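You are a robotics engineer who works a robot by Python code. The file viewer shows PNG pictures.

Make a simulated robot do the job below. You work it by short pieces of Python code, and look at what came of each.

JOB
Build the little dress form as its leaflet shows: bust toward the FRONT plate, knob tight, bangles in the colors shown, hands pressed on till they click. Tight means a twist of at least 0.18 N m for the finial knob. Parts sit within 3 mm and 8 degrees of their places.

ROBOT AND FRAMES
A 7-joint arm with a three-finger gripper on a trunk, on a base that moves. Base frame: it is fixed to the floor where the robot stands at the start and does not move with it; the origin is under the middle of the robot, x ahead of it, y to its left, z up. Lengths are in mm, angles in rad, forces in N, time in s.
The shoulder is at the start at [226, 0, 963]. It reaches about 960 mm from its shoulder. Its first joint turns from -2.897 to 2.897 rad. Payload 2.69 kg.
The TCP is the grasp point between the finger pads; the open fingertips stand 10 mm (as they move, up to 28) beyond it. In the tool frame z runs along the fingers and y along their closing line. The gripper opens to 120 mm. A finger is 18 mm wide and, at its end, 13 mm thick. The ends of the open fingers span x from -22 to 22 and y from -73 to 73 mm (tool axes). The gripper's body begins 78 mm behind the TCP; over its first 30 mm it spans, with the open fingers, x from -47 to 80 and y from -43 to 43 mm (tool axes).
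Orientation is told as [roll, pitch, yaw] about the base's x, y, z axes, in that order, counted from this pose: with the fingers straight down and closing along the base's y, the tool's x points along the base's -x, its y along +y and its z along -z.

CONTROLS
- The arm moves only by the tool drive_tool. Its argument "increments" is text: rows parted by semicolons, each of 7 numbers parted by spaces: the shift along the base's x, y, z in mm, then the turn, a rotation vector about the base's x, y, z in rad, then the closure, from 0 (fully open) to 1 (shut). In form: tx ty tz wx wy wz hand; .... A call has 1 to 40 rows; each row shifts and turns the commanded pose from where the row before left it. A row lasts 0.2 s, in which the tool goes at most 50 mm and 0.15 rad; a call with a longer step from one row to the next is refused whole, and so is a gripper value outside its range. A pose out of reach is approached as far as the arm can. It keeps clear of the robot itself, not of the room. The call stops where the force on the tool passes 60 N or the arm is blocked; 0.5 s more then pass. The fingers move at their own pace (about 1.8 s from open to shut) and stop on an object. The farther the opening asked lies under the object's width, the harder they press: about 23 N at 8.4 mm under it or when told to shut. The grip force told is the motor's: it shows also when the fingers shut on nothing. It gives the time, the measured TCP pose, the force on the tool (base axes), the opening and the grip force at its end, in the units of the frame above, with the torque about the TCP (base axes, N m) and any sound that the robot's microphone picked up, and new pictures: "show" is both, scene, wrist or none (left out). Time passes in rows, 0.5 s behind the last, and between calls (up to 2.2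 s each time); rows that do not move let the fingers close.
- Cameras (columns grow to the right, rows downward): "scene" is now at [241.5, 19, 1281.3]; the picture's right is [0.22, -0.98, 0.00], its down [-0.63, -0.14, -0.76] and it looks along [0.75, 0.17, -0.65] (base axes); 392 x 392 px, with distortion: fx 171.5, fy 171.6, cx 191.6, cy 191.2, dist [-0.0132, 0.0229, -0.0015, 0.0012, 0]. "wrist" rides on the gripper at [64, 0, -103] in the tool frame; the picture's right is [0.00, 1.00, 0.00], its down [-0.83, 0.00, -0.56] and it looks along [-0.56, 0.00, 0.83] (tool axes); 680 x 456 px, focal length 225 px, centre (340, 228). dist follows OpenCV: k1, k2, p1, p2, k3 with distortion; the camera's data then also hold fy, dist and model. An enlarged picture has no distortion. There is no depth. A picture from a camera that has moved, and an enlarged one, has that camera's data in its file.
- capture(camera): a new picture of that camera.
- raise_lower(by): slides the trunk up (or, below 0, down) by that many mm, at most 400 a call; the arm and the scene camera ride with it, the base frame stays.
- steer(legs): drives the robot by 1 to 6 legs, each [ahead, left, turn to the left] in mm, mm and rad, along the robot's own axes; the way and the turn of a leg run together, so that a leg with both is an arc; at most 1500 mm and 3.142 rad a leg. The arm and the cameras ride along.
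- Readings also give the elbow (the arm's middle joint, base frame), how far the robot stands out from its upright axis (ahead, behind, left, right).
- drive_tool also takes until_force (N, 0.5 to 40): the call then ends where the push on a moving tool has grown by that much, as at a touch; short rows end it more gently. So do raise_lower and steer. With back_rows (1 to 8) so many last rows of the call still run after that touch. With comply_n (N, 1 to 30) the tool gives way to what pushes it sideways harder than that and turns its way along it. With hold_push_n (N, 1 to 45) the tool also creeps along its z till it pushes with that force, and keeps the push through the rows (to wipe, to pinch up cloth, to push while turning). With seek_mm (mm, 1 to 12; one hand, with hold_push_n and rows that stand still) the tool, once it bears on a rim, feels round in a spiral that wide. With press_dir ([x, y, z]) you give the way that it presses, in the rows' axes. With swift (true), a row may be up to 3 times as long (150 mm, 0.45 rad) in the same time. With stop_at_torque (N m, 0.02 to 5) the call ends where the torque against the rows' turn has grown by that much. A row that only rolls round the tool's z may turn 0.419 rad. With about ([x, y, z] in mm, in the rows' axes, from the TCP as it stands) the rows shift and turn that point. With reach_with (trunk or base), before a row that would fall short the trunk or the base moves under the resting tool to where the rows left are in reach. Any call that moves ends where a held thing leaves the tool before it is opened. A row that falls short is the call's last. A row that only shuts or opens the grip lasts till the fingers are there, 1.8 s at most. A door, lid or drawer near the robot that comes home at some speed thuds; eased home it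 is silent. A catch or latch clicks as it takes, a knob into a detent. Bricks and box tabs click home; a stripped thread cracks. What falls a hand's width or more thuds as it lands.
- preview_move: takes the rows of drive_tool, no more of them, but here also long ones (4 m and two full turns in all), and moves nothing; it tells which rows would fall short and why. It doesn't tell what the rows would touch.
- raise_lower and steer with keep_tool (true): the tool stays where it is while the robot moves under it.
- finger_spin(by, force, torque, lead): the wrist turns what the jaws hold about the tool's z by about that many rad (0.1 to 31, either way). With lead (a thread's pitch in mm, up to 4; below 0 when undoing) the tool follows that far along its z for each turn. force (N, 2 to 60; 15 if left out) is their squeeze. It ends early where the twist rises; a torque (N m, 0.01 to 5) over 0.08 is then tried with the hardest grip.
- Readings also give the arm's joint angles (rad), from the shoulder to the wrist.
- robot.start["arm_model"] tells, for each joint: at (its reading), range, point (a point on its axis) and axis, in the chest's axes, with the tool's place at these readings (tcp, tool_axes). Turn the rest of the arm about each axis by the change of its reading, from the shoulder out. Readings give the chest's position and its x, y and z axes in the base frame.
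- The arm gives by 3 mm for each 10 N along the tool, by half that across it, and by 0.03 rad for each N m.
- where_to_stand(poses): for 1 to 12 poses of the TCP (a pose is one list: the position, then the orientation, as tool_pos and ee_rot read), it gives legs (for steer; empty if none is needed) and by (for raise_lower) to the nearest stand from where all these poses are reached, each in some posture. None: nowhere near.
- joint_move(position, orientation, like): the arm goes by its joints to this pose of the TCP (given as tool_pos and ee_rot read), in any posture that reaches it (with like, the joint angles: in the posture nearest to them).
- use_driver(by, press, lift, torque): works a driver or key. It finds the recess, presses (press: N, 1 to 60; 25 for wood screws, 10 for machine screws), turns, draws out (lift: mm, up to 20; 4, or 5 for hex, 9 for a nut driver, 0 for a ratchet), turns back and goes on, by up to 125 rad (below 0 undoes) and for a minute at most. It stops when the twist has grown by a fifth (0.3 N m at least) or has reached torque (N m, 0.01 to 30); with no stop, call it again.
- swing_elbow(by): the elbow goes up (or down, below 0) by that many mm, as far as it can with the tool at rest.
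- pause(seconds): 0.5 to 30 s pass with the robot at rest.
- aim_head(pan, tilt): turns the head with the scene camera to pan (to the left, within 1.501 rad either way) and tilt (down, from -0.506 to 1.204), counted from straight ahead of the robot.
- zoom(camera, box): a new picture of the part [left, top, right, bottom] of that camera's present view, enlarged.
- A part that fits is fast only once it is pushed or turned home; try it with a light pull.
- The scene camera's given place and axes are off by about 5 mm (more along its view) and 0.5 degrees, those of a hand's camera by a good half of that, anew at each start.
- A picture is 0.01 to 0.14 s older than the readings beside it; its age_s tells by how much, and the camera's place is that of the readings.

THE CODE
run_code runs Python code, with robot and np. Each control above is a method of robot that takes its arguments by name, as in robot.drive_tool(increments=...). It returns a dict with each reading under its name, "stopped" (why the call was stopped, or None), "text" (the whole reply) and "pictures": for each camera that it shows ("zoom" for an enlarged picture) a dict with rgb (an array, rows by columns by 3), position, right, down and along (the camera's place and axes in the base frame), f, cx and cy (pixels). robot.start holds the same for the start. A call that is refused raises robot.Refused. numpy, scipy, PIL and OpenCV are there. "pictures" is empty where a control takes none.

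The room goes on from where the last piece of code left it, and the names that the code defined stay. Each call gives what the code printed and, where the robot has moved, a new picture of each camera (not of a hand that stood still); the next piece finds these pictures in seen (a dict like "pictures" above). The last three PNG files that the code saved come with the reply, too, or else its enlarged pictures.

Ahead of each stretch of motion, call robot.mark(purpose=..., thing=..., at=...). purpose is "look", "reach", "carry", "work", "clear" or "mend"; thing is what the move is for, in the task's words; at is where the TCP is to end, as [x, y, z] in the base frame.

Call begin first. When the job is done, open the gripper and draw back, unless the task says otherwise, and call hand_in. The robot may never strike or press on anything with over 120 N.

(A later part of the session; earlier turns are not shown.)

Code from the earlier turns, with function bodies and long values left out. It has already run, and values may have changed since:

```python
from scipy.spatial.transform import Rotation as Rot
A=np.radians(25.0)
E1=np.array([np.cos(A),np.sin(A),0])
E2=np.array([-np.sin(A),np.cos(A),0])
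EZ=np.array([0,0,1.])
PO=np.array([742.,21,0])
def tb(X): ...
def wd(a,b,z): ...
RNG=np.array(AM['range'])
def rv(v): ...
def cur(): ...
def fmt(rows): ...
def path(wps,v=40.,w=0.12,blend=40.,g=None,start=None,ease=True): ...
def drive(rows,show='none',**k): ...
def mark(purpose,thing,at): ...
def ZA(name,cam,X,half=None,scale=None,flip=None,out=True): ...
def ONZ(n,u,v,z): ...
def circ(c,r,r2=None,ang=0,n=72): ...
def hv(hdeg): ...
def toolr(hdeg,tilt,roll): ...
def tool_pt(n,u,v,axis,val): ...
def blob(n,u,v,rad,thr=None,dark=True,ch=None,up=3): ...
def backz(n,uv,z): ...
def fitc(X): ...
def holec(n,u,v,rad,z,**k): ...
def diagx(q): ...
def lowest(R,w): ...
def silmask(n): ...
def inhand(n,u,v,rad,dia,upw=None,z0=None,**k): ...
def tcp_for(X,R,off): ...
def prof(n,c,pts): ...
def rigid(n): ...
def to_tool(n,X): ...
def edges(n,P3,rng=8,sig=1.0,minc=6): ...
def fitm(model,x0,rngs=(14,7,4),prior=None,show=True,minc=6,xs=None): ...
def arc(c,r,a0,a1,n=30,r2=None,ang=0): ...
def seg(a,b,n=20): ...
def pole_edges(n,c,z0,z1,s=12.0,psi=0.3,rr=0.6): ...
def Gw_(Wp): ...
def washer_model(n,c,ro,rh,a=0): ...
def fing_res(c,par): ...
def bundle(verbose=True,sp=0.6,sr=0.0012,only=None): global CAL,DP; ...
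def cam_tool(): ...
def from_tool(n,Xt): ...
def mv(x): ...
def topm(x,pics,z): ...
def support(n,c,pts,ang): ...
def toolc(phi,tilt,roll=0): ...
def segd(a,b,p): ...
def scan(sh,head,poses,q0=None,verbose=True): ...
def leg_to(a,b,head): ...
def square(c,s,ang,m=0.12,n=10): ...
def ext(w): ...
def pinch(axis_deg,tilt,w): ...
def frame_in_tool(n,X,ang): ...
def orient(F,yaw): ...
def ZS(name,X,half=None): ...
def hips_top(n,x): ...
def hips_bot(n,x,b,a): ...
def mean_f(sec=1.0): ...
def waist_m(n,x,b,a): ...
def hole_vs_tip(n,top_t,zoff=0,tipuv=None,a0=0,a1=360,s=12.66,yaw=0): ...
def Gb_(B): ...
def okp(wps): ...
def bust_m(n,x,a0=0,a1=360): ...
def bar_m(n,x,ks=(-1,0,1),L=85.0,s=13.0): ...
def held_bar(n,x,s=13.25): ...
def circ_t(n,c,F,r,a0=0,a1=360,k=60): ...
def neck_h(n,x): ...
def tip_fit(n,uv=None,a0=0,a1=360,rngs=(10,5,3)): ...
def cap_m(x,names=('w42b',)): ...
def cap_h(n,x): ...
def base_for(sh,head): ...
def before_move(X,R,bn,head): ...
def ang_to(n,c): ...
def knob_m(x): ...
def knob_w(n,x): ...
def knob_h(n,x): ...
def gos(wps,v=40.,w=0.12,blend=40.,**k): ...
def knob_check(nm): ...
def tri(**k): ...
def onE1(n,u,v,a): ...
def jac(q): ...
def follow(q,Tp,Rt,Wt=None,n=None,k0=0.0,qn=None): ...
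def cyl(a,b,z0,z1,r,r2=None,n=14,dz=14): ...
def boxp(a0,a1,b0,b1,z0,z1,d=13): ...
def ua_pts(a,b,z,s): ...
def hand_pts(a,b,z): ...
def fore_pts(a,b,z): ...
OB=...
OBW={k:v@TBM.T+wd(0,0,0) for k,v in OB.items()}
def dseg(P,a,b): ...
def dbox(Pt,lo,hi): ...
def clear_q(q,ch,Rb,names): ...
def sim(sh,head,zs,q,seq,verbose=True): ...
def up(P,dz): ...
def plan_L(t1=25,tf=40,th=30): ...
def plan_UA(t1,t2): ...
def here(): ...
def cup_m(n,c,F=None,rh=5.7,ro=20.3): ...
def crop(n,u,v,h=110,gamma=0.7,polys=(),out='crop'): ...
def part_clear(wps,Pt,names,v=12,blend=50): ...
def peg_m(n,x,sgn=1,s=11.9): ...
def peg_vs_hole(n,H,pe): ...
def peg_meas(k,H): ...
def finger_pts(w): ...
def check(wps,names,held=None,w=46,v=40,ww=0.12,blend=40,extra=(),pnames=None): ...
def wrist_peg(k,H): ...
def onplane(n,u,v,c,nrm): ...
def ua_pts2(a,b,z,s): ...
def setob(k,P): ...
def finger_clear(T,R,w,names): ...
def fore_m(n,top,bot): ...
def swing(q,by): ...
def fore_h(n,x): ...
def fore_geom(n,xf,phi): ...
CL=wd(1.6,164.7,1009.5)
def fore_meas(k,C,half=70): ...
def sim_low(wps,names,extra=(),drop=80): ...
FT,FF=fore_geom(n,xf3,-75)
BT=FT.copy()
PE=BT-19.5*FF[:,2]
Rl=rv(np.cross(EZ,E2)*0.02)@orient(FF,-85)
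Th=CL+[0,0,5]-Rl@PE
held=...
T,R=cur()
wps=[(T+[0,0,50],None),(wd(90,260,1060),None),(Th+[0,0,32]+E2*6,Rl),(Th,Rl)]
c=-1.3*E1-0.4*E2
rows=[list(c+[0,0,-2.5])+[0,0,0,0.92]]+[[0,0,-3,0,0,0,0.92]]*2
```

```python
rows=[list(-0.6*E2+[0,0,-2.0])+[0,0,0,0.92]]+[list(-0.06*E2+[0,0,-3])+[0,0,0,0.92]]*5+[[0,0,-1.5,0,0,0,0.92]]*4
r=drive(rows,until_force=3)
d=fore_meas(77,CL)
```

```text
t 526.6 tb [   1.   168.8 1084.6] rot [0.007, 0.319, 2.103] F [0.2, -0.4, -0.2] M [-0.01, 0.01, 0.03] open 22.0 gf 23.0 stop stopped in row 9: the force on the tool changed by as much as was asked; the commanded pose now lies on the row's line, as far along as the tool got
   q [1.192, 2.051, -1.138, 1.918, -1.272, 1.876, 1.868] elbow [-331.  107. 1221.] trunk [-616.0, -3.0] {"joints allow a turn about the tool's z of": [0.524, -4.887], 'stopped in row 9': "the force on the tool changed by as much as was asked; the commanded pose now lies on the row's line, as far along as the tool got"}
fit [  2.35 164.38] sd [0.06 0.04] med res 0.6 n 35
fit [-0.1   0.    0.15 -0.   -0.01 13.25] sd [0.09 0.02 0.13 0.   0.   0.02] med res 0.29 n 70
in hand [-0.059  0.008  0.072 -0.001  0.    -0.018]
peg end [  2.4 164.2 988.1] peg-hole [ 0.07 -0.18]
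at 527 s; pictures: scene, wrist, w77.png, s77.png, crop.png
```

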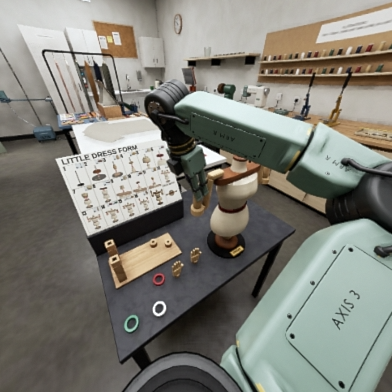

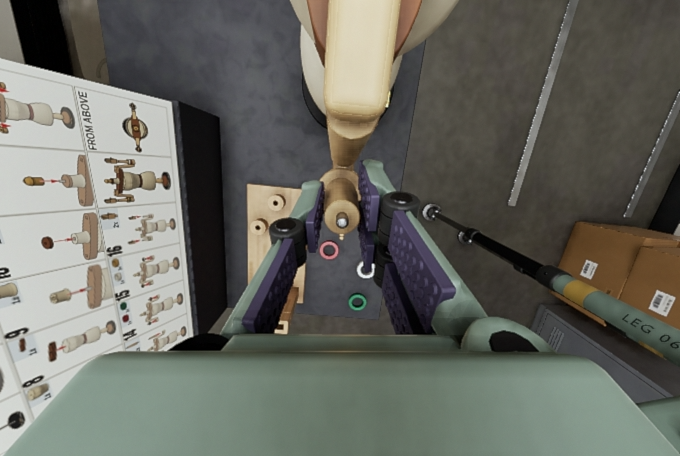

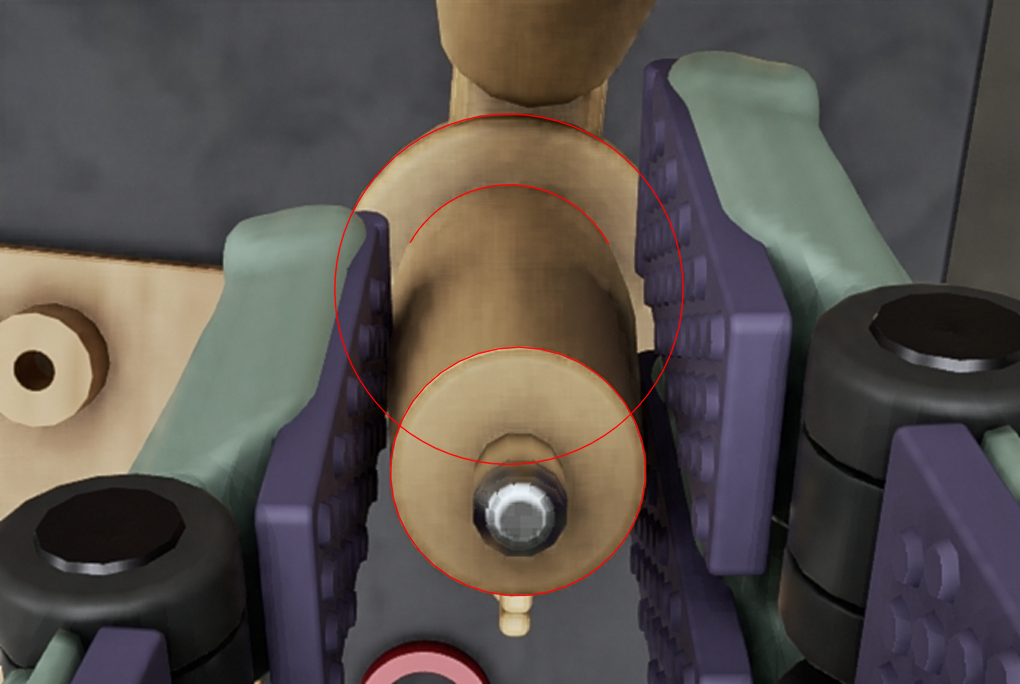

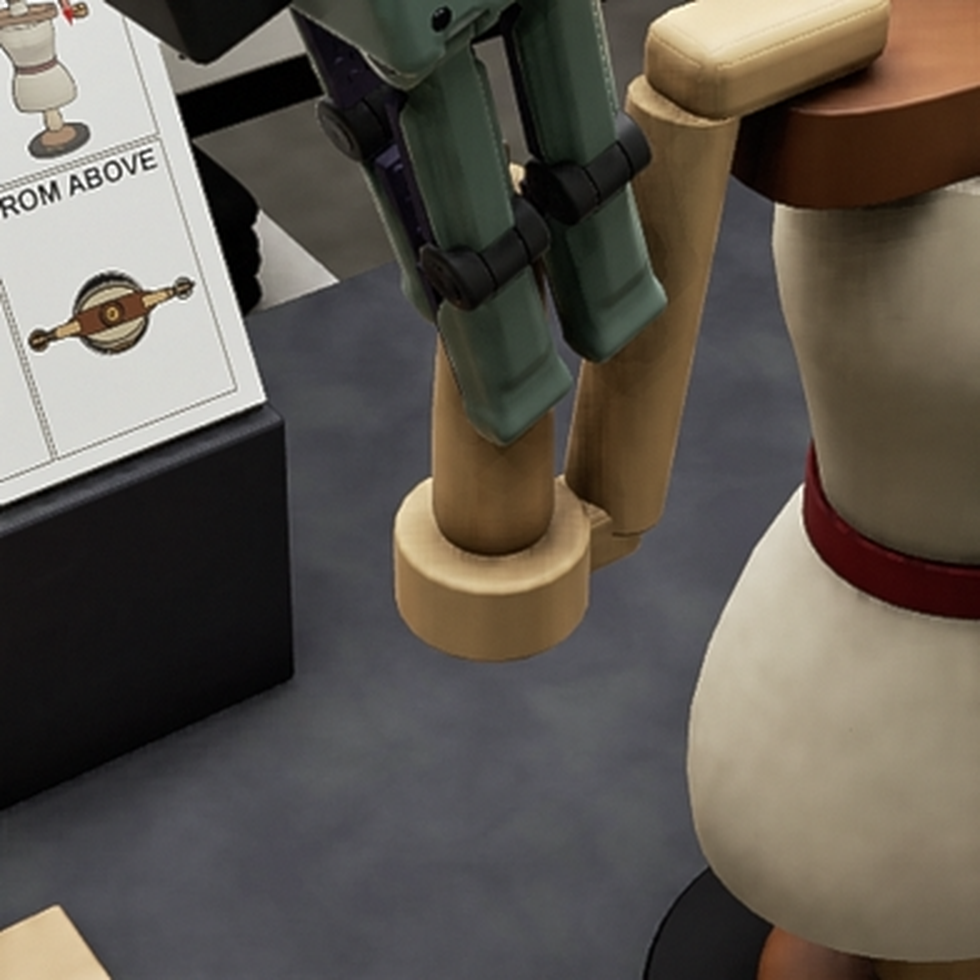

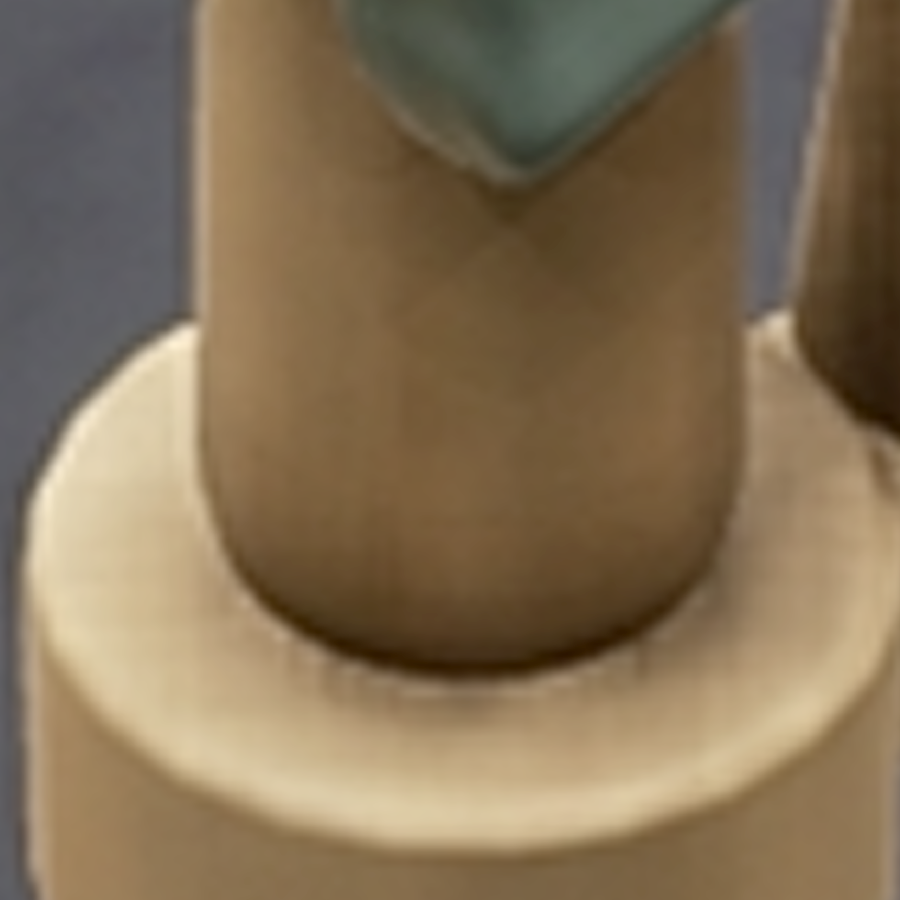

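```python
print(RNG)
print([ (w,round(float(ext(w)),1)) for w in (0,20,30,40,50,60,70,80)])
```

```text
[[-2.862  2.862]
 [-1.152  2.164]
 [-2.566  2.566]
 [ 0.035  2.566]
 [-2.862  2.862]
 [-2.007  2.007]
 [-3.002  3.002]]
[(0, 22.0), (20, 25.5), (30, 26.5), (40, 27.0), (50, 26.9), (60, 26.4), (70, 25.3), (80, 23.8)]
at 527 s; pictures: none, as the robot has not moved
```

```python
ZS('s78',wd(-50,390,725),33)
ZA('w78','wrist',wd(-50,390,725),70,flip=False,out=True)
ZA('w78l','wrist',wd(290,60,860),110,flip=False,out=True)
```

```text
at 527 s; pictures: s78.png, w78.png, w78l.png
```

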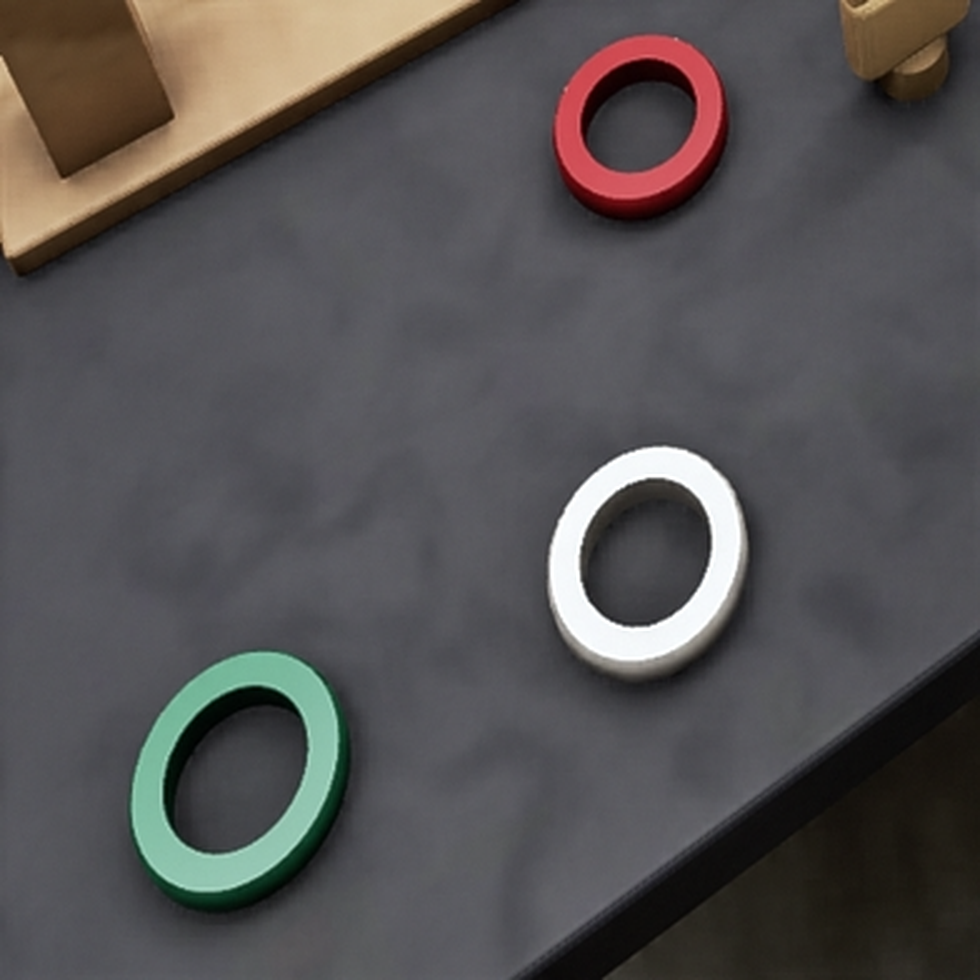

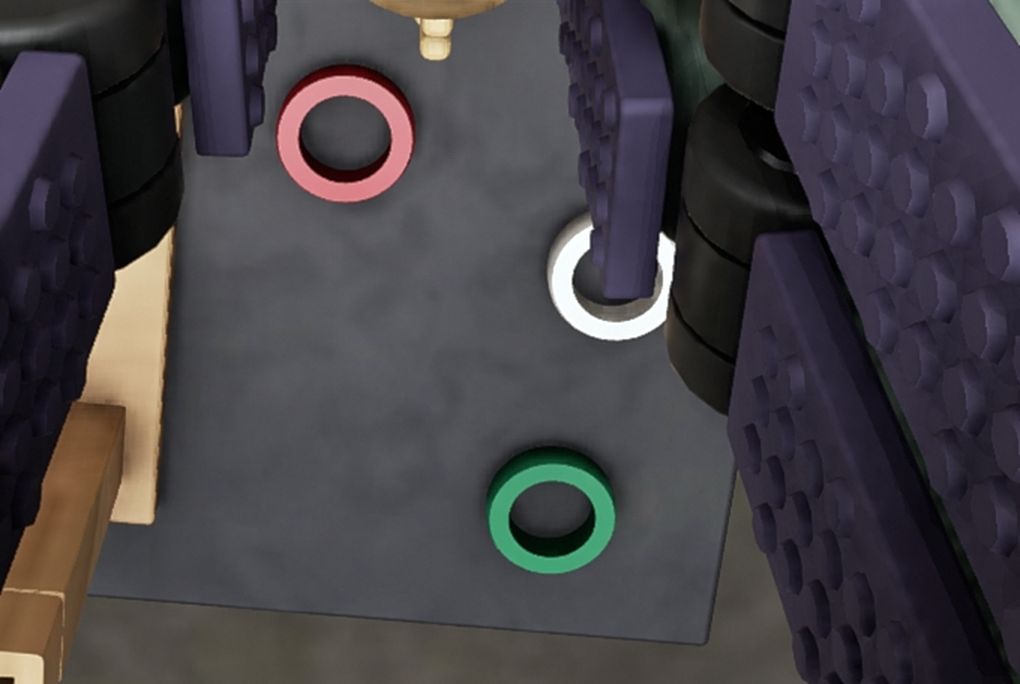

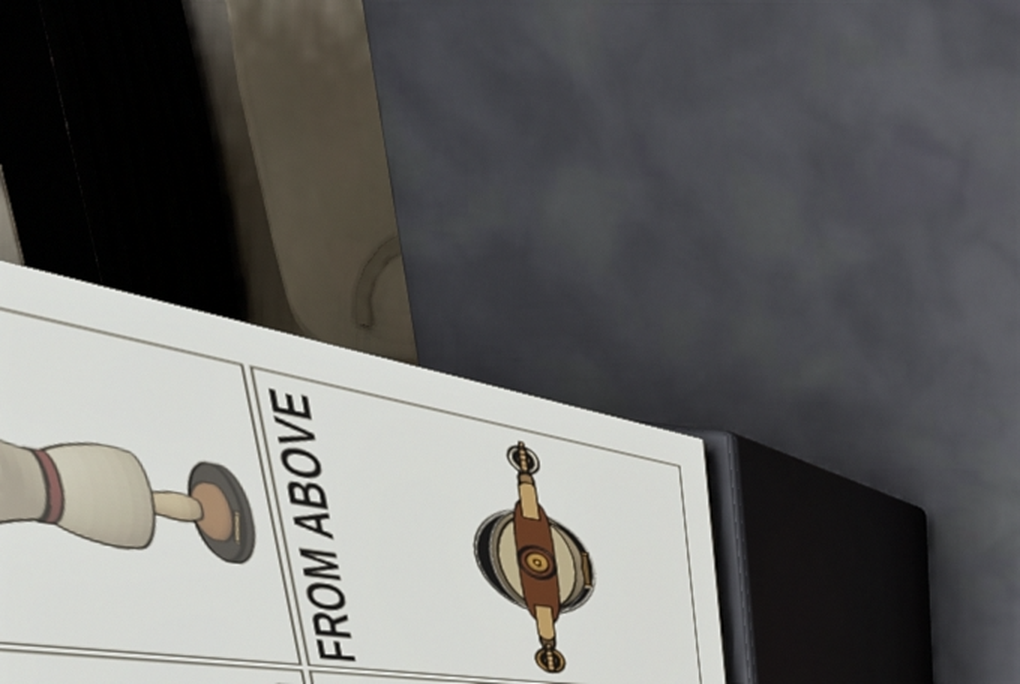

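```python
def ring_m(n,a,b,zt,ro=20.2,ri=13.8,h=10):
    an=ang_to(n,np.array([a,b,zt]))
    return [(n,arc(wd(a,b,zt),ro,an+100,an+260,30)),(n,circ(wd(a,b,zt),ri,n=40)),(n,arc(wd(a,b,zt-h),ri,an+130,an+230,16))]
RG={}
for nm,px_s,px_w in (('green',(237,772),(552,518)),('red',(639,117),(346,138)),('white',(646,553),None)):
    c=tb(ONZ('s78',*px_s,730.4)) if True else None
    print(nm,'scene',c.round(1))
    x=fitm(lambda x:ring_m('s78',x[0],x[1],730.4,x[2],x[3],x[4]),[c[0],c[1],20,13.8,10],rngs=(12,6,3),show=False,minc=3)
    RG[nm]=x[:2]
    if px_w:
        c=tb(ONZ('w78',*px_w,730.4))
        xw=fitm(lambda x:ring_m('w78',x[0],x[1],730.4,x[2],x[3],x[4]),[c[0],c[1],20,13.8,10],rngs=(8,5,3),show=False,minc=3)
x=fitm(lambda x:ring_m('w70g',x[0],x[1],730.4,x[2],x[3],x[4]),[175.9,-221.7,20,13.8,10],rngs=(25,12,6,3),show=True,minc=3)
```

```text
green scene [-69.7 452.2 730.4]
fit [-68.91 452.18  20.57  14.39  10.66] sd [0.04 0.03 0.05 0.03 0.19] med res 0.03 n 87
fit [-68.26 453.44  20.63  14.3   10.56] sd [0.06 0.08 0.08 0.06 0.22] med res 0.02 n 87
red scene [  9.7 326.1 730.4]
fit [ 10.13 325.93  20.64  14.35  10.69] sd [0.06 0.05 0.07 0.04 0.2 ] med res 0.03 n 87
fit [ 10.54 327.26  20.6   14.28  10.21] sd [0.05 0.07 0.08 0.05 0.32] med res 0.02 n 87
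white scene [-79.6 365.  730.4]
fit [-79.26 364.91  20.83  14.33   9.92] sd [0.05 0.04 0.06 0.03 0.27] med res 0.08 n 81
fit [ 172.91 -221.48   20.55   14.25   -0.01] sd [0.05 0.04 0.05 0.03 0.22] med res 0.01 n 87
at 527 s; pictures: w70g.png
```

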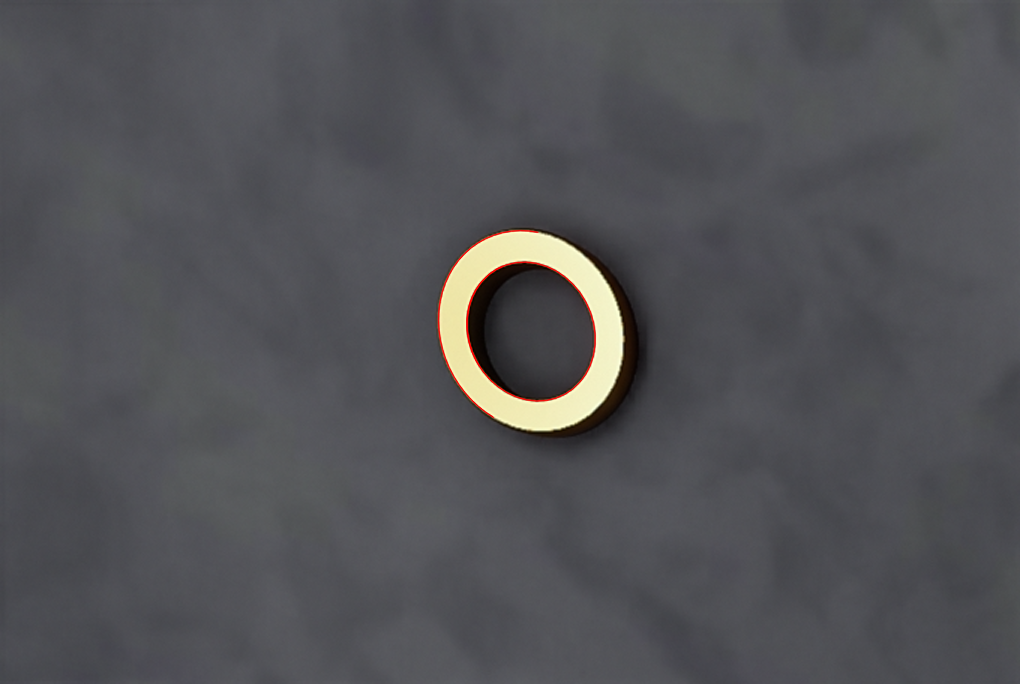

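```python
import time
setob('fL',fore_pts(1.3,166,1008))
ALL=['torso','leaflet','posts','uaR','uaL','fR','fL','h1','h2']
print({k:len(OB[k]) for k in OB})
PALL=np.vstack([OBW[k] for k in ALL])
def ik(q,Tp,Rt,it=60):
    q=np.array(q,float)
    for i in range(it):
        p,R,pts,J=jac(q); e=np.r_[(Tp-p)/300,Rot.from_matrix(Rt@R.T).as_rotvec()]; J=J.copy(); J[:3]/=300
        if np.linalg.norm(e)<1e-3: return q,True
        e*=min(1,0.3/np.linalg.norm(e)); w=np.ones(7)
        for k in range(3):
            Jw=J*w; d=w*(Jw.T@np.linalg.solve(Jw@Jw.T+1e-4*np.eye(6),e))
            bad=((q+d>RNG[:,1])|(q+d<RNG[:,0]))&(w>0)
            if not bad.any(): break
            w[bad]=0
        q=np.clip(q+d,RNG[:,0],RNG[:,1])
    return q,False
def family(sh,head,zs,T,R,q0,P=None,step=0.12):
    P=PALL if P is None else P
    Rb=rv(EZ*(A+np.radians(head))); ch=wd(sh[0],sh[1],zs)-Rb@[100,0,0]; Tp=Rb.T@(T-ch); Rt=Rb.T@R
    q,ok=ik(q0,Tp,Rt)
    if not ok: return []
    out=[]
    for sg in (1,-1):
        qq=q.copy(); nv0=None
        for i in range(14):
            p,RR,pts,J=jac(qq); J=J.copy(); J[:3]/=300; W=pts@Rb.T+ch
            if i>0 or sg>0: out.append((W[3][2],min(dseg(P,W[1],W[3])-72,dseg(P,W[3],W[5])-62),qq.copy(),tb(W[3])))
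            nv=np.linalg.svd(J)[2][-1]
            if nv0 is None: nv=nv*sg*np.sign(nv[1])
            elif nv@nv0<0: nv=-nv
            nv0=nv; e=np.r_[(Tp-p)/300,Rot.from_matrix(Rt@RR.T).as_rotvec()]
            qq=qq+step*nv+np.linalg.pinv(J)@e
            if (qq>RNG[:,1]).any() or (qq<RNG[:,0]).any(): break
    return sorted(out,key=lambda o:o[0])
def az(sh,p): return np.degrees(np.arctan2(p[1]-sh[1],p[0]-sh[0]))
q0=np.array([1.0,1.9,-1.3,1.7,-1.4,1.7,0.5])
def tasks(sh):
    t={}
    for nm,p in (('green',(-68.6,452.8)),('red',(10.3,326.6)),('white',(-79.3,365)),('gold',(174,-221.5))): t[nm]=(wd(*p,748),toolc(az(sh,p)+20,0))
    t['Lhi']=(wd(1.3,166,1142),toolc(-90,4)); t['Llo']=(wd(1.3,166,1038),toolc(-90,4))
    t['Rhi']=(wd(2.7,-167,1142),toolc(-90,0)); t['Rlo']=(wd(2.7,-167,1038),toolc(-90,0))
    return t
t0=time.time()
print('      ',list(tasks((0,0))))
for sh,hd_ in (((-348,426),-24),((-380,300),-10),((-420,250),0),((-450,200),0),((-450,100),10),((-400,100),10),((-450,0),20),((-400,0),20),((-350,0),20),((-350,-50),0),((-300,-50),0),((-400,-100),20)):
    s=''
    for nm,(T,R) in tasks(sh).items():
        f=family(sh,hd_,1037,T,R,q0)
        if not f: s+='%14s'%'-'; continue
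        b=max(f,key=lambda o:o[1] if o[0]>1000 else -999); s+='%8d@%5d'%(b[1],b[0])
    print(sh,hd_,s)
print(time.time()-t0)
```

```text
{'torso': 839, 'leaflet': 1008, 'table': 1496, 'posts': 238, 'ua1': 192, 'ua2': 192, 'fA': 66, 'fB': 66, 'h1': 73, 'h2': 73, 'uaR': 783, 'uaL': 783, 'fR': 66, 'fL': 66, 'hR': 73, 'hL': 73}
       ['green', 'red', 'white', 'gold', 'Lhi', 'Llo', 'Rhi', 'Rlo']
(-348, 426) -24       91@ 1214      42@ 1213     103@ 1210             -     173@ 1237      99@ 1225             -             -
(-380, 300) -10       51@ 1206       5@ 1210      51@ 1209             -     142@ 1239      97@ 1243     126@ 1230      93@ 1226
(-420, 250) 0       67@ 1210       7@ 1213      56@ 1218             -     138@ 1249      96@ 1243     140@ 1230      95@ 1230
(-450, 200) 0       81@ 1210      11@ 1214      56@ 1208             -     125@ 1241      83@ 1226     154@ 1237      96@ 1225
(-450, 100) 10       88@ 1210       0@ 1211      45@ 1210     -57@ 1067      96@ 1236      62@ 1233     174@ 1241      98@ 1230
(-400, 100) 10       59@ 1214     -23@ 1217      15@ 1207     -39@ 1072      86@ 1241      52@ 1237     176@ 1244      99@ 1236
(-450, 0) 20       98@ 1190       2@ 1204      53@ 1209     -14@ 1023      86@ 1245      43@ 1233     182@ 1237      99@ 1227
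(-400, 0) 20       80@ 1207     -20@ 1216      25@ 1212       3@ 1028      72@ 1246      32@ 1238     183@ 1239      99@ 1231
(-350, 0) 20       56@ 1213     -49@ 1211      -1@ 1211      16@ 1031      58@ 1244      25@ 1245     184@ 1237      99@ 1231
(-350, -50) 0       62@ 1201     -44@ 1211       9@ 1213      33@ 1038             -             -     185@ 1249     100@ 1235
(-300, -50) 0       51@ 1214     -56@ 1214     -14@ 1211      42@ 1041             -             -     168@ 1235      99@ 1213
(-400, -100) 20       72@ 1148     -15@ 1190      48@ 1205      37@ 1032      57@ 1238      21@ 1236     185@ 1249     100@ 1231
2.429476499557495
at 527 s; pictures: none, as the robot has not moved
```

```python
def tasks2(sh):
    t={}
    t['white']=(wd(-79.3,365,748),toolc(-50,0))
    t['Rhi12']=(wd(2.7,-162,1138),toolc(-75,12)); t['Rlo3']=(wd(2.7,-166,1050),toolc(-75,3))
    for tl in (30,40):
        R=toolc(-90,tl); t['h1_%d'%tl]=(wd(-9.5,257,752)-12*R[:,2],R); t['h2_%d'%tl]=(wd(-0.5,169,752)-12*R[:,2],R)
        t['hR_%d'%tl]=(wd(2.7,-167,1145)-12*R[:,2],R); t['hL_%d'%tl]=(wd(1.3,166,1127)-12*R[:,2],R)
    return t
P2=np.vstack([OBW[k] for k in ['torso','leaflet','posts','uaR','uaL','fR','fL']])
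for sh,hd_ in (((-348,426),-24),((-348,395),-24),((-348,370),-24),((-380,360),-20),((-400,300),-10),((-420,-120),25)):
    print(sh,hd_)
    for nm,(T,R) in tasks2(sh).items():
        f=family(sh,hd_,1037,T,R,q0,P2)
        print('   %-7s'%nm,' '.join('%d:%d'%(o[0],o[1]) for o in f[::-1][:16:2]) if f else '-')
```

```text
(-348, 426) -24
   white   1207:102 1162:99 1111:96 1057:97 1002:100 946:104 893:111 844:118
   Rhi12   1224:89 1218:87 1212:85 1206:83 1200:80 1193:77 1187:74 1182:70
   Rlo3    1188:36 1185:36 1181:36 1177:36 1172:36 1167:35 1161:34 1156:32
   h1_30   1217:64 1179:58 1136:55 1087:50 1037:51 986:55
   h2_30   1206:24 1168:20 1124:18 1077:19 1027:19 977:23
   hR_30   1235:96 1215:90 1194:84 1173:77 1154:69 1136:60
   hL_30   -
   h1_40   1218:61 1185:53 1145:48 1101:47 1053:45
   h2_40   1212:44 1178:36 1139:32 1094:32 1047:34 999:40
   hR_40   1227:79 1201:74 1175:68 1149:60 1124:52 1102:44
   hL_40   -
(-348, 395) -24
   white   1215:87 1171:86 1121:82 1067:81 1012:84 956:89 903:97 853:107
   Rhi12   1228:105 1213:100 1198:95 1183:89
   Rlo3    1221:64 1209:64 1195:63 1180:62 1164:59 1148:57 1132:53
   h1_30   1220:50 1182:41 1138:39 1090:34 1040:34 989:39
   h2_30   1210:18 1172:13 1128:10 1080:10 1030:11 980:15
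   hR_30   1233:97 1209:91 1185:84 1161:75
   hL_30   -
   h1_40   1203:47 1167:30 1125:28 1078:26
   h2_40   1214:32 1181:27 1141:21 1097:20 1049:21 1001:28
   hR_40   1236:81 1207:76 1178:69 1150:61 1124:52
   hL_40   -
(-348, 370) -24
   white   1218:73 1174:71 1125:70 1071:67 1016:70 960:75 906:85 856:96
   Rhi12   1237:114 1218:109 1199:103 1180:96
   Rlo3    1224:75 1206:75 1187:73 1166:70 1145:68 1125:64
   h1_30   1221:40 1184:28 1140:25 1092:22 1042:20
   h2_30   1213:13 1175:7 1131:3 1083:3 1033:4 983:8
   hR_30   1239:100 1213:94 1187:86 1161:77
   hL_30   -
   h1_40   1168:17 1126:12 1079:9
   h2_40   1216:21 1182:18 1143:11 1098:9 1051:11
   hR_40   1228:79 1197:73 1167:66 1138:58
   hL_40   -
(-380, 360) -20
   white   1209:79 1165:76 1116:72 1063:70 1009:72 954:78 901:87 852:98
   Rhi12   1233:113 1217:109 1200:104 1182:98
   Rlo3    1225:76 1210:75 1193:74 1175:73 1156:70 1138:67
   h1_30   1215:47 1178:36 1136:33 1089:27 1040:26 990:30
   h2_30   1208:14 1171:8 1128:5 1081:4 1032:5 983:8
   hR_30   1238:100 1213:94 1188:87 1164:79
   hL_30   -
   h1_40   1215:58 1183:37 1145:26 1101:25 1055:19
   h2_40   1211:28 1178:23 1140:15 1097:13 1050:14
   hR_40   1227:79 1198:74 1169:67 1142:59
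   hL_40   -
(-400, 300) -10
   white   1207:60 1165:55 1117:40 1065:35 1011:42 957:50 905:61 857:76
   Rhi12   1235:126 1212:120 1189:115
   Rlo3    1227:92 1205:92 1181:90 1156:88 1131:85
   h1_30   1210:34 1175:21 1134:16 1088:10 1040:6
   h2_30   1206:5 1170:-1 1129:-7 1083:-8 1035:-8 986:-4
   hR_30   1233:101 1206:96
   hL_30   -
   h1_40   1209:49 1179:25 1142:11 1100:8 1055:0
   h2_40   1209:16 1177:10 1140:2 1097:-2 1052:-1
   hR_40   1236:81 1206:76 1175:69
   hL_40   -
(-420, -120) 25
   white   1190:57 1176:45 1158:34 1135:10 1108:-20 1078:-44 1045:-51 1010:-53
   Rhi12   1241:149
   Rlo3    1231:108 1190:106 1149:98
   h1_30   1130:20 1114:9 1094:-9 1072:-25 1047:-32 1021:-37
   h2_30   1178:-19 1160:-28 1139:-36
   hR_30   -
   hL_30   -
   h1_40   1085:37 1072:26 1056:16 1038:9
   h2_40   -
   hR_40   -
   hL_40   -
at 527 s; pictures: none, as the robot has not moved
```

```python
RG['green']=np.array([-68.6,452.8]); RG['red']=np.array([10.3,326.6]); RG['white']=np.array([-79.3,365.0])
sh_,hd,zs,q=here(); T,R=cur()
Rpl=toolc(-90,4)
def ring_grip(p,R,gap=1.2):
    "TCP for a ring at p with the lowest fingertip gap above the table"
    z=719.6+gap-lowest(R,42); c=wd(p[0],p[1],726); zt=R[:,2]; s=(c[2]-z)/zt[2]
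    return c-zt*s
for ph in (-90,-65,-40):
    Rg=toolc(ph,4); Tg=ring_grip(RG['green'],Rg); print(ph,tb(Tg).round(1))
    sim(sh_,hd,zs,q,[('out',[(T+E2*60+[0,0,0],R),(wd(-40,380,900),Rg),(Tg+[0,0,50],Rg)],ALL),('grip',[(Tg,Rg)],ALL),('back',[(Tg+[0,0,80],Rg),(wd(-20,250,1120),Rpl),(wd(1.3,167,1140),Rpl)],ALL),('down',[(wd(1.3,167,1038),Rpl)],ALL)])
```

```text
-90 [-68.6 454.4 749.3]
  out       err    0 arm   75 fore/fL       hand   57 cam/fL        [ 0.66  1.89 -1.69  2.54 -1.49  1.31  2.99] elbow [-155.  139. 1149.]
  grip      err    6 arm   98 fore/fL       hand   91 body/posts    [ 0.47  2.16 -2.04  2.51 -1.52  0.9   3.  ] elbow [-131.  205. 1227.]
  back      err    0 arm  106 fore/fL       hand   69 cam/fL        [ 1.2   2.13 -1.14  1.65 -1.01  1.9   1.8 ] elbow [-331.  128. 1243.]
  down      err    0 arm   96 fore/uaL      hand    8 body/fL       [ 1.24  2.01 -1.25  1.87 -1.12  1.74  1.88] elbow [-344.  103. 1202.]
-65 [-69.3 454.3 749.3]
  out       err    0 arm   70 upper/torso   hand   57 cam/fL        [ 0.68  1.8  -1.66  2.56 -1.55  1.39  2.58] elbow [-159.  127. 1119.]
  grip      err    0 arm   54 upper/torso   hand   91 cam/posts     [ 0.64  1.74 -1.84  2.54 -1.73  1.34  2.62] elbow [-144.  130. 1091.]
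  back      err    0 arm   62 upper/torso   hand   70 cam/fL        [ 1.14  2.03 -1.06  1.65 -1.1   2.01  1.86] elbow [-314.  110. 1213.]
  down      err    0 arm   89 fore/uaL      hand    8 body/fL       [ 1.19  1.89 -1.17  1.87 -1.2   1.86  1.93] elbow [-330.   86. 1163.]
-40 [-69.8 453.8 749.3]
  out       err    4 arm   70 upper/torso   hand   55 cam/fL        [ 0.7   1.8  -1.66  2.57 -1.57  1.37  2.13] elbow [-164.  124. 1118.]
  grip      err    0 arm   58 upper/torso   hand   69 cam/posts     [ 0.66  1.75 -1.84  2.56 -1.76  1.31  2.19] elbow [-151.  127. 1095.]
  back      err    3 arm   68 upper/torso   hand   69 cam/posts     [ 1.2   2.14 -1.14  1.65 -1.01  1.9   1.8 ] elbow [-332.  128. 1244.]
  down      err    0 arm   97 fore/uaL      hand    8 body/fL       [ 1.24  2.02 -1.25  1.87 -1.11  1.74  1.87] elbow [-345.  104. 1204.]
at 527 s; pictures: none, as the robot has not moved
```

```python
Rg=toolc(-65,4); Tg=ring_grip(RG['green'],Rg)
wps=[(T+E2*65+[0,0,2],None,0.62),(wd(-30,385,900),Rg,0.5),(Tg+[0,0,70],Rg,0.5),(Tg+[0,0,38],Rg,0.5)]
check(wps,ALL,w=44,v=38,extra=[(Tg,Rg)])
print(robot.preview_move(increments=fmt(path(wps+[(Tg,Rg)],38)))['text'])
sim_low(wps,ALL,extra=[(Tg,Rg)],drop=50)
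```

```text
path      err    0 arm   54 upper/torso   hand   62 cam/fL        [ 0.64  1.75 -1.84  2.54 -1.73  1.33  2.62] elbow [-144.  132. 1096.]
  fingers [10, 11, 8, 11, 16, 24, 34, 41, 49, 55, 58, 64, 71, 78, 86, 94, 103, 112, 121, 127, 117, 108, 99, 92, 86, 83, 79, 77, 78, 80, 84, 88, 90, 92, 95, 98, 100, 100, 100, 100]
  every row is in reach
every row is in reach
  elbow 50 lower: [(136, 'fore/fL'), (81, 'fore/fL'), (60, 'upper/torso'), (57, 'upper/torso'), (54, 'upper/torso')]
at 527 s; pictures: scene, wrist
```

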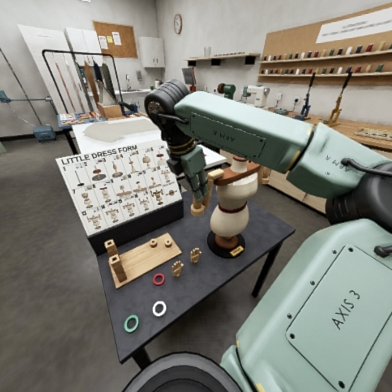

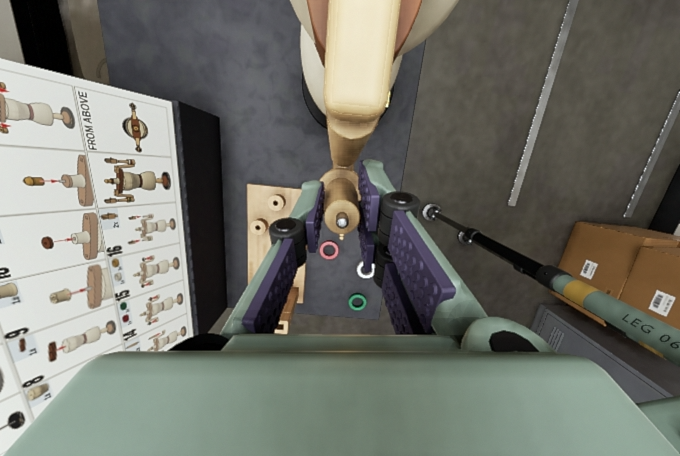

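```python
mark('clear','second forearm',wps[0][0])
r=drive([[0,0,0,0,0,0,0.64]])
assert r['opening']>38 if 'opening' in r else True
n='w79'; ZA(n,'wrist',wd(1.3,166,1085),80,flip=False,out=False)
topL=fitm(lambda x:[(n,circ(wd(*x),8.45))],[1.3,166,1095],rngs=(40,15,5))
print(list(r.keys()))
```

```text
t 527.4 tb [  -0.   168.9 1084.8] rot [0.007, 0.319, 2.103] F [0.3, -0.2, 0.1] M [0.01, 0.01, 0.02] open 42.8 gf 0.1 stop None
   q [1.192, 2.053, -1.136, 1.915, -1.271, 1.878, 1.866] elbow [-331.  107. 1221.] trunk [-616.0, -3.0] {'mean force': [-0.04, 0.2, -0.09], "joints allow a turn about the tool's z of": [0.524, -4.887]}
fit [  -0.06  165.07 1093.52] sd [0.02 0.03 0.13] med res 0.2 n 73
['stopped', 'text', 'time', 'tool_pos', 'ee_rot', 'force', 'mean force', 'ft_torque', 'opening', 'gripper_force', 'joint angles', 'elbow', "joints allow a turn about the tool's z of", 'trunk travel left (down, up)', 'robot x, y, heading', 'stands out', 'chest position', 'chest axes', 'head pan, tilt', 'pictures']
at 527 s; pictures: scene, wrist, w79.png
```

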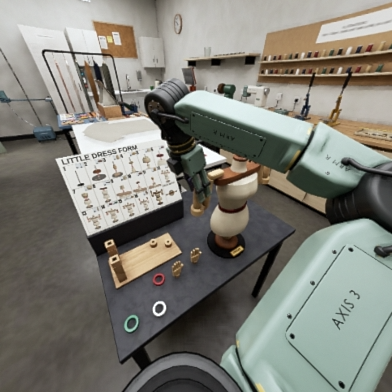

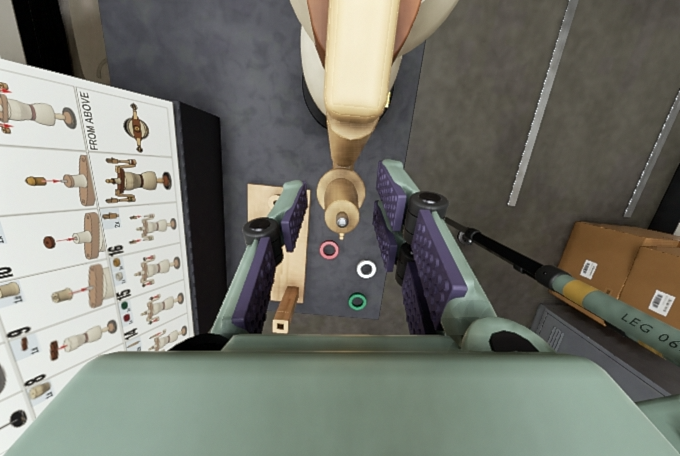

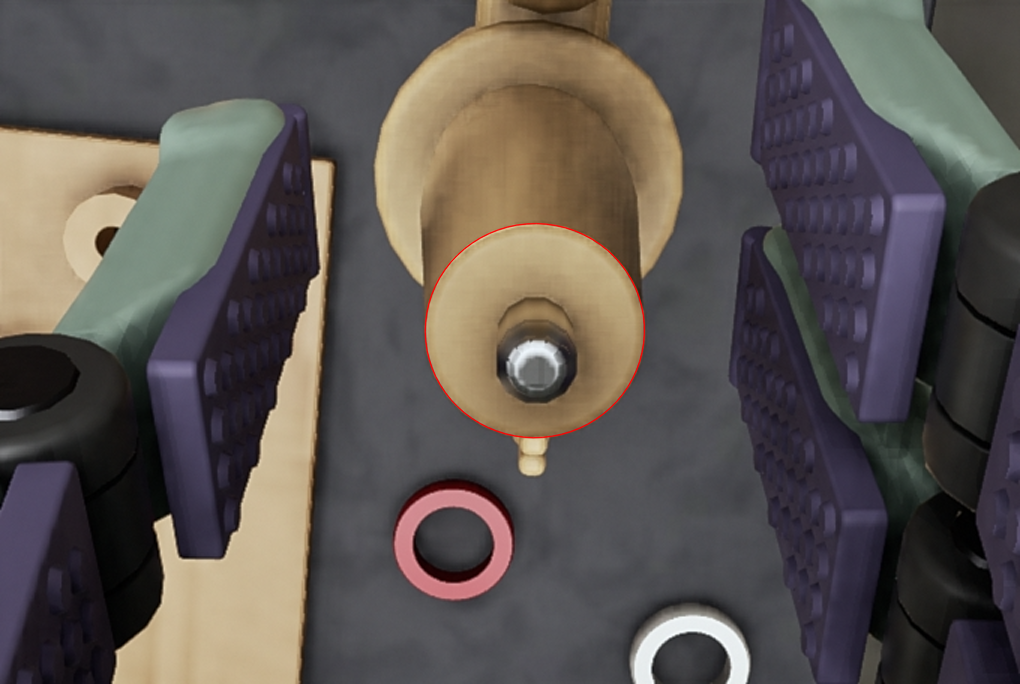

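```python
mark('reach','green bangle',Tg)
r=gos(wps,v=38)
def ring_fit(n,p,zt=731,half=70):
    ZA(n,'wrist',wd(p[0],p[1],zt),half,flip=False,out=False)
    x=fitm(lambda x:[(n,circ(wd(*x),14.3,n=50)),(n,circ(wd(*x),20.55,n=50))],[p[0],p[1],zt],rngs=(25,12,5,3),minc=3)
    return x
xg=ring_fit('w80',RG['green'])
ZS('s80',wd(*RG['green'],745),40)
ZS('s80f',wd(1,166,1060),33)
```

```text
t 530.9 tb [-67.8 452.6 787.2] rot [0.004, 0.074, 2.44] F [0.1, -0.7, 0.6] M [0.01, -0.06, 0.02] open 59.7 gf 0.0 stop None
   q [0.663, 1.813, -1.705, 2.553, -1.581, 1.361, 2.592] elbow [-156.  132. 1123.] trunk [-616.0, -3.0] {"joints allow a turn about the tool's z of": [0.349, -5.585]}
fit [-69.35 451.08 730.71] sd [0.03 0.05 0.15] med res 0.63 n 102
at 531 s; pictures: scene, wrist, w80.png, s80.png, s80f.png
```

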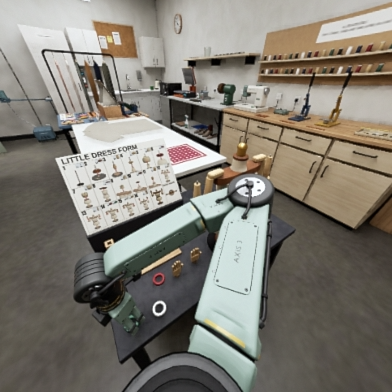

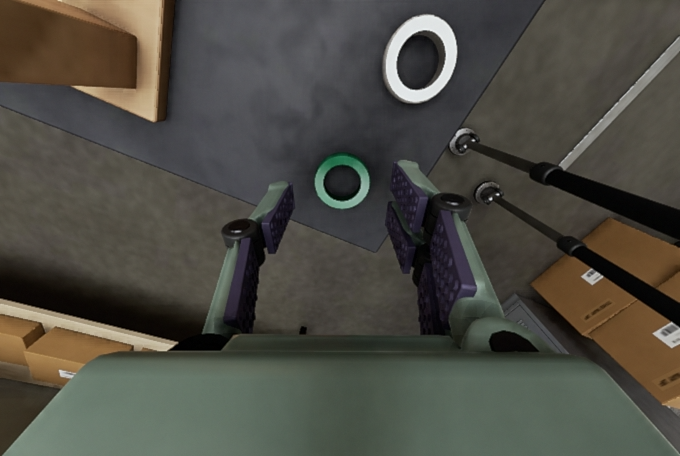

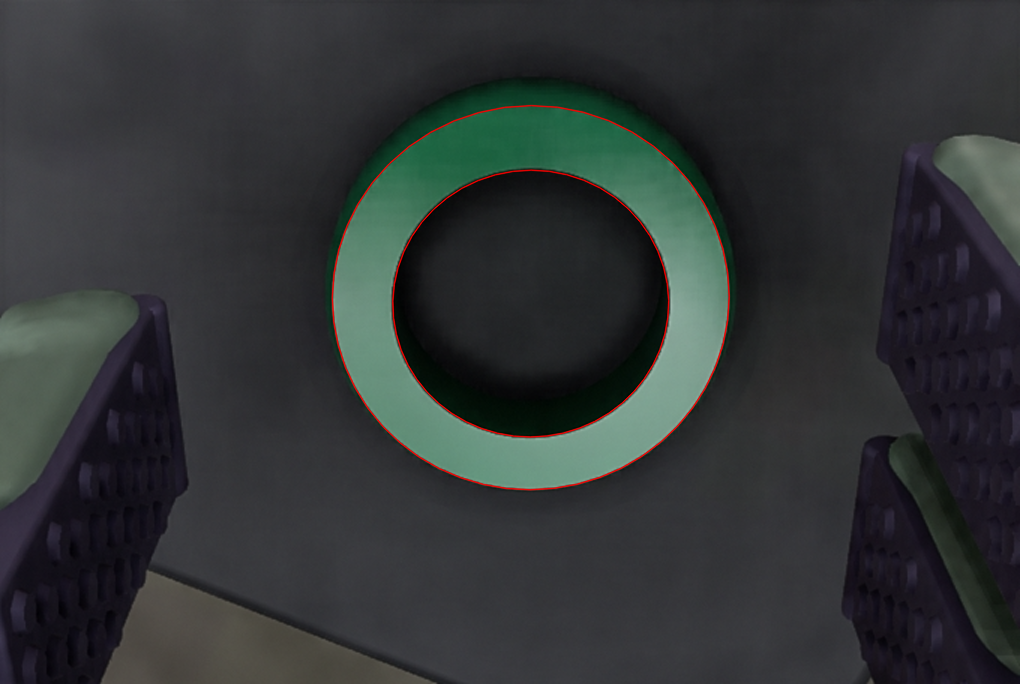

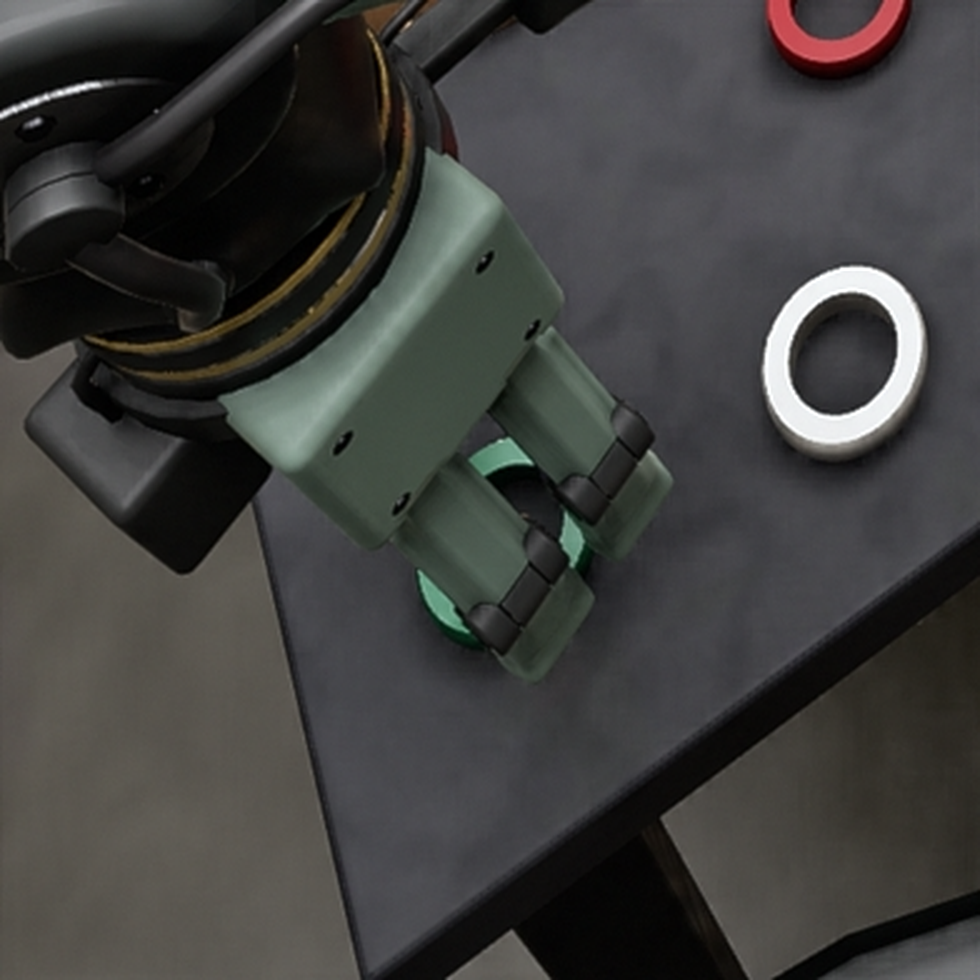

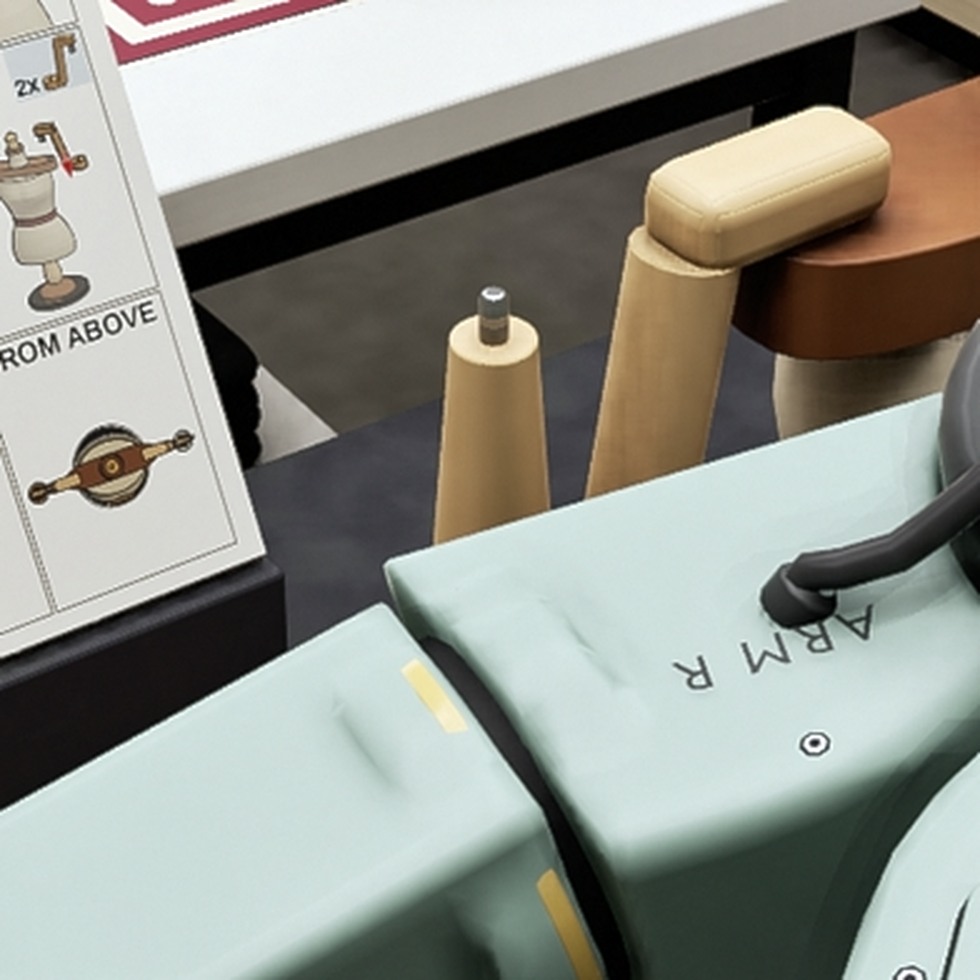

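```python
Tg=ring_grip(xg[:2],Rg,1.3)
r=gos([(Tg,Rg,0.5)],v=14,until_force=3)
xg2=ring_fit('w81',xg[:2],half=90); print(to_tool('w81',wd(*xg2)), 'tip',cur()[0][2]+lowest(cur()[1],42))
```

```text
t 532.8 tb [-70.8 453.7 749.5] rot [-0.004, 0.069, 2.45] F [0.1, -0.4, 0.4] M [0.0, -0.01, 0.0] open 59.7 gf 0.1 stop None
   q [0.635, 1.763, -1.838, 2.55, -1.724, 1.323, 2.62] elbow [-143.  132. 1098.] trunk [-616.0, -3.0] {"joints allow a turn about the tool's z of": [0.349, -5.585]}
fit [-69.11 453.33 731.04] sd [0.04 0.05 0.13] med res 0.61 n 102
[-0.803 -0.253 18.61 ] tip 720.9357625380694
at 533 s; pictures: scene, wrist, w81.png
```

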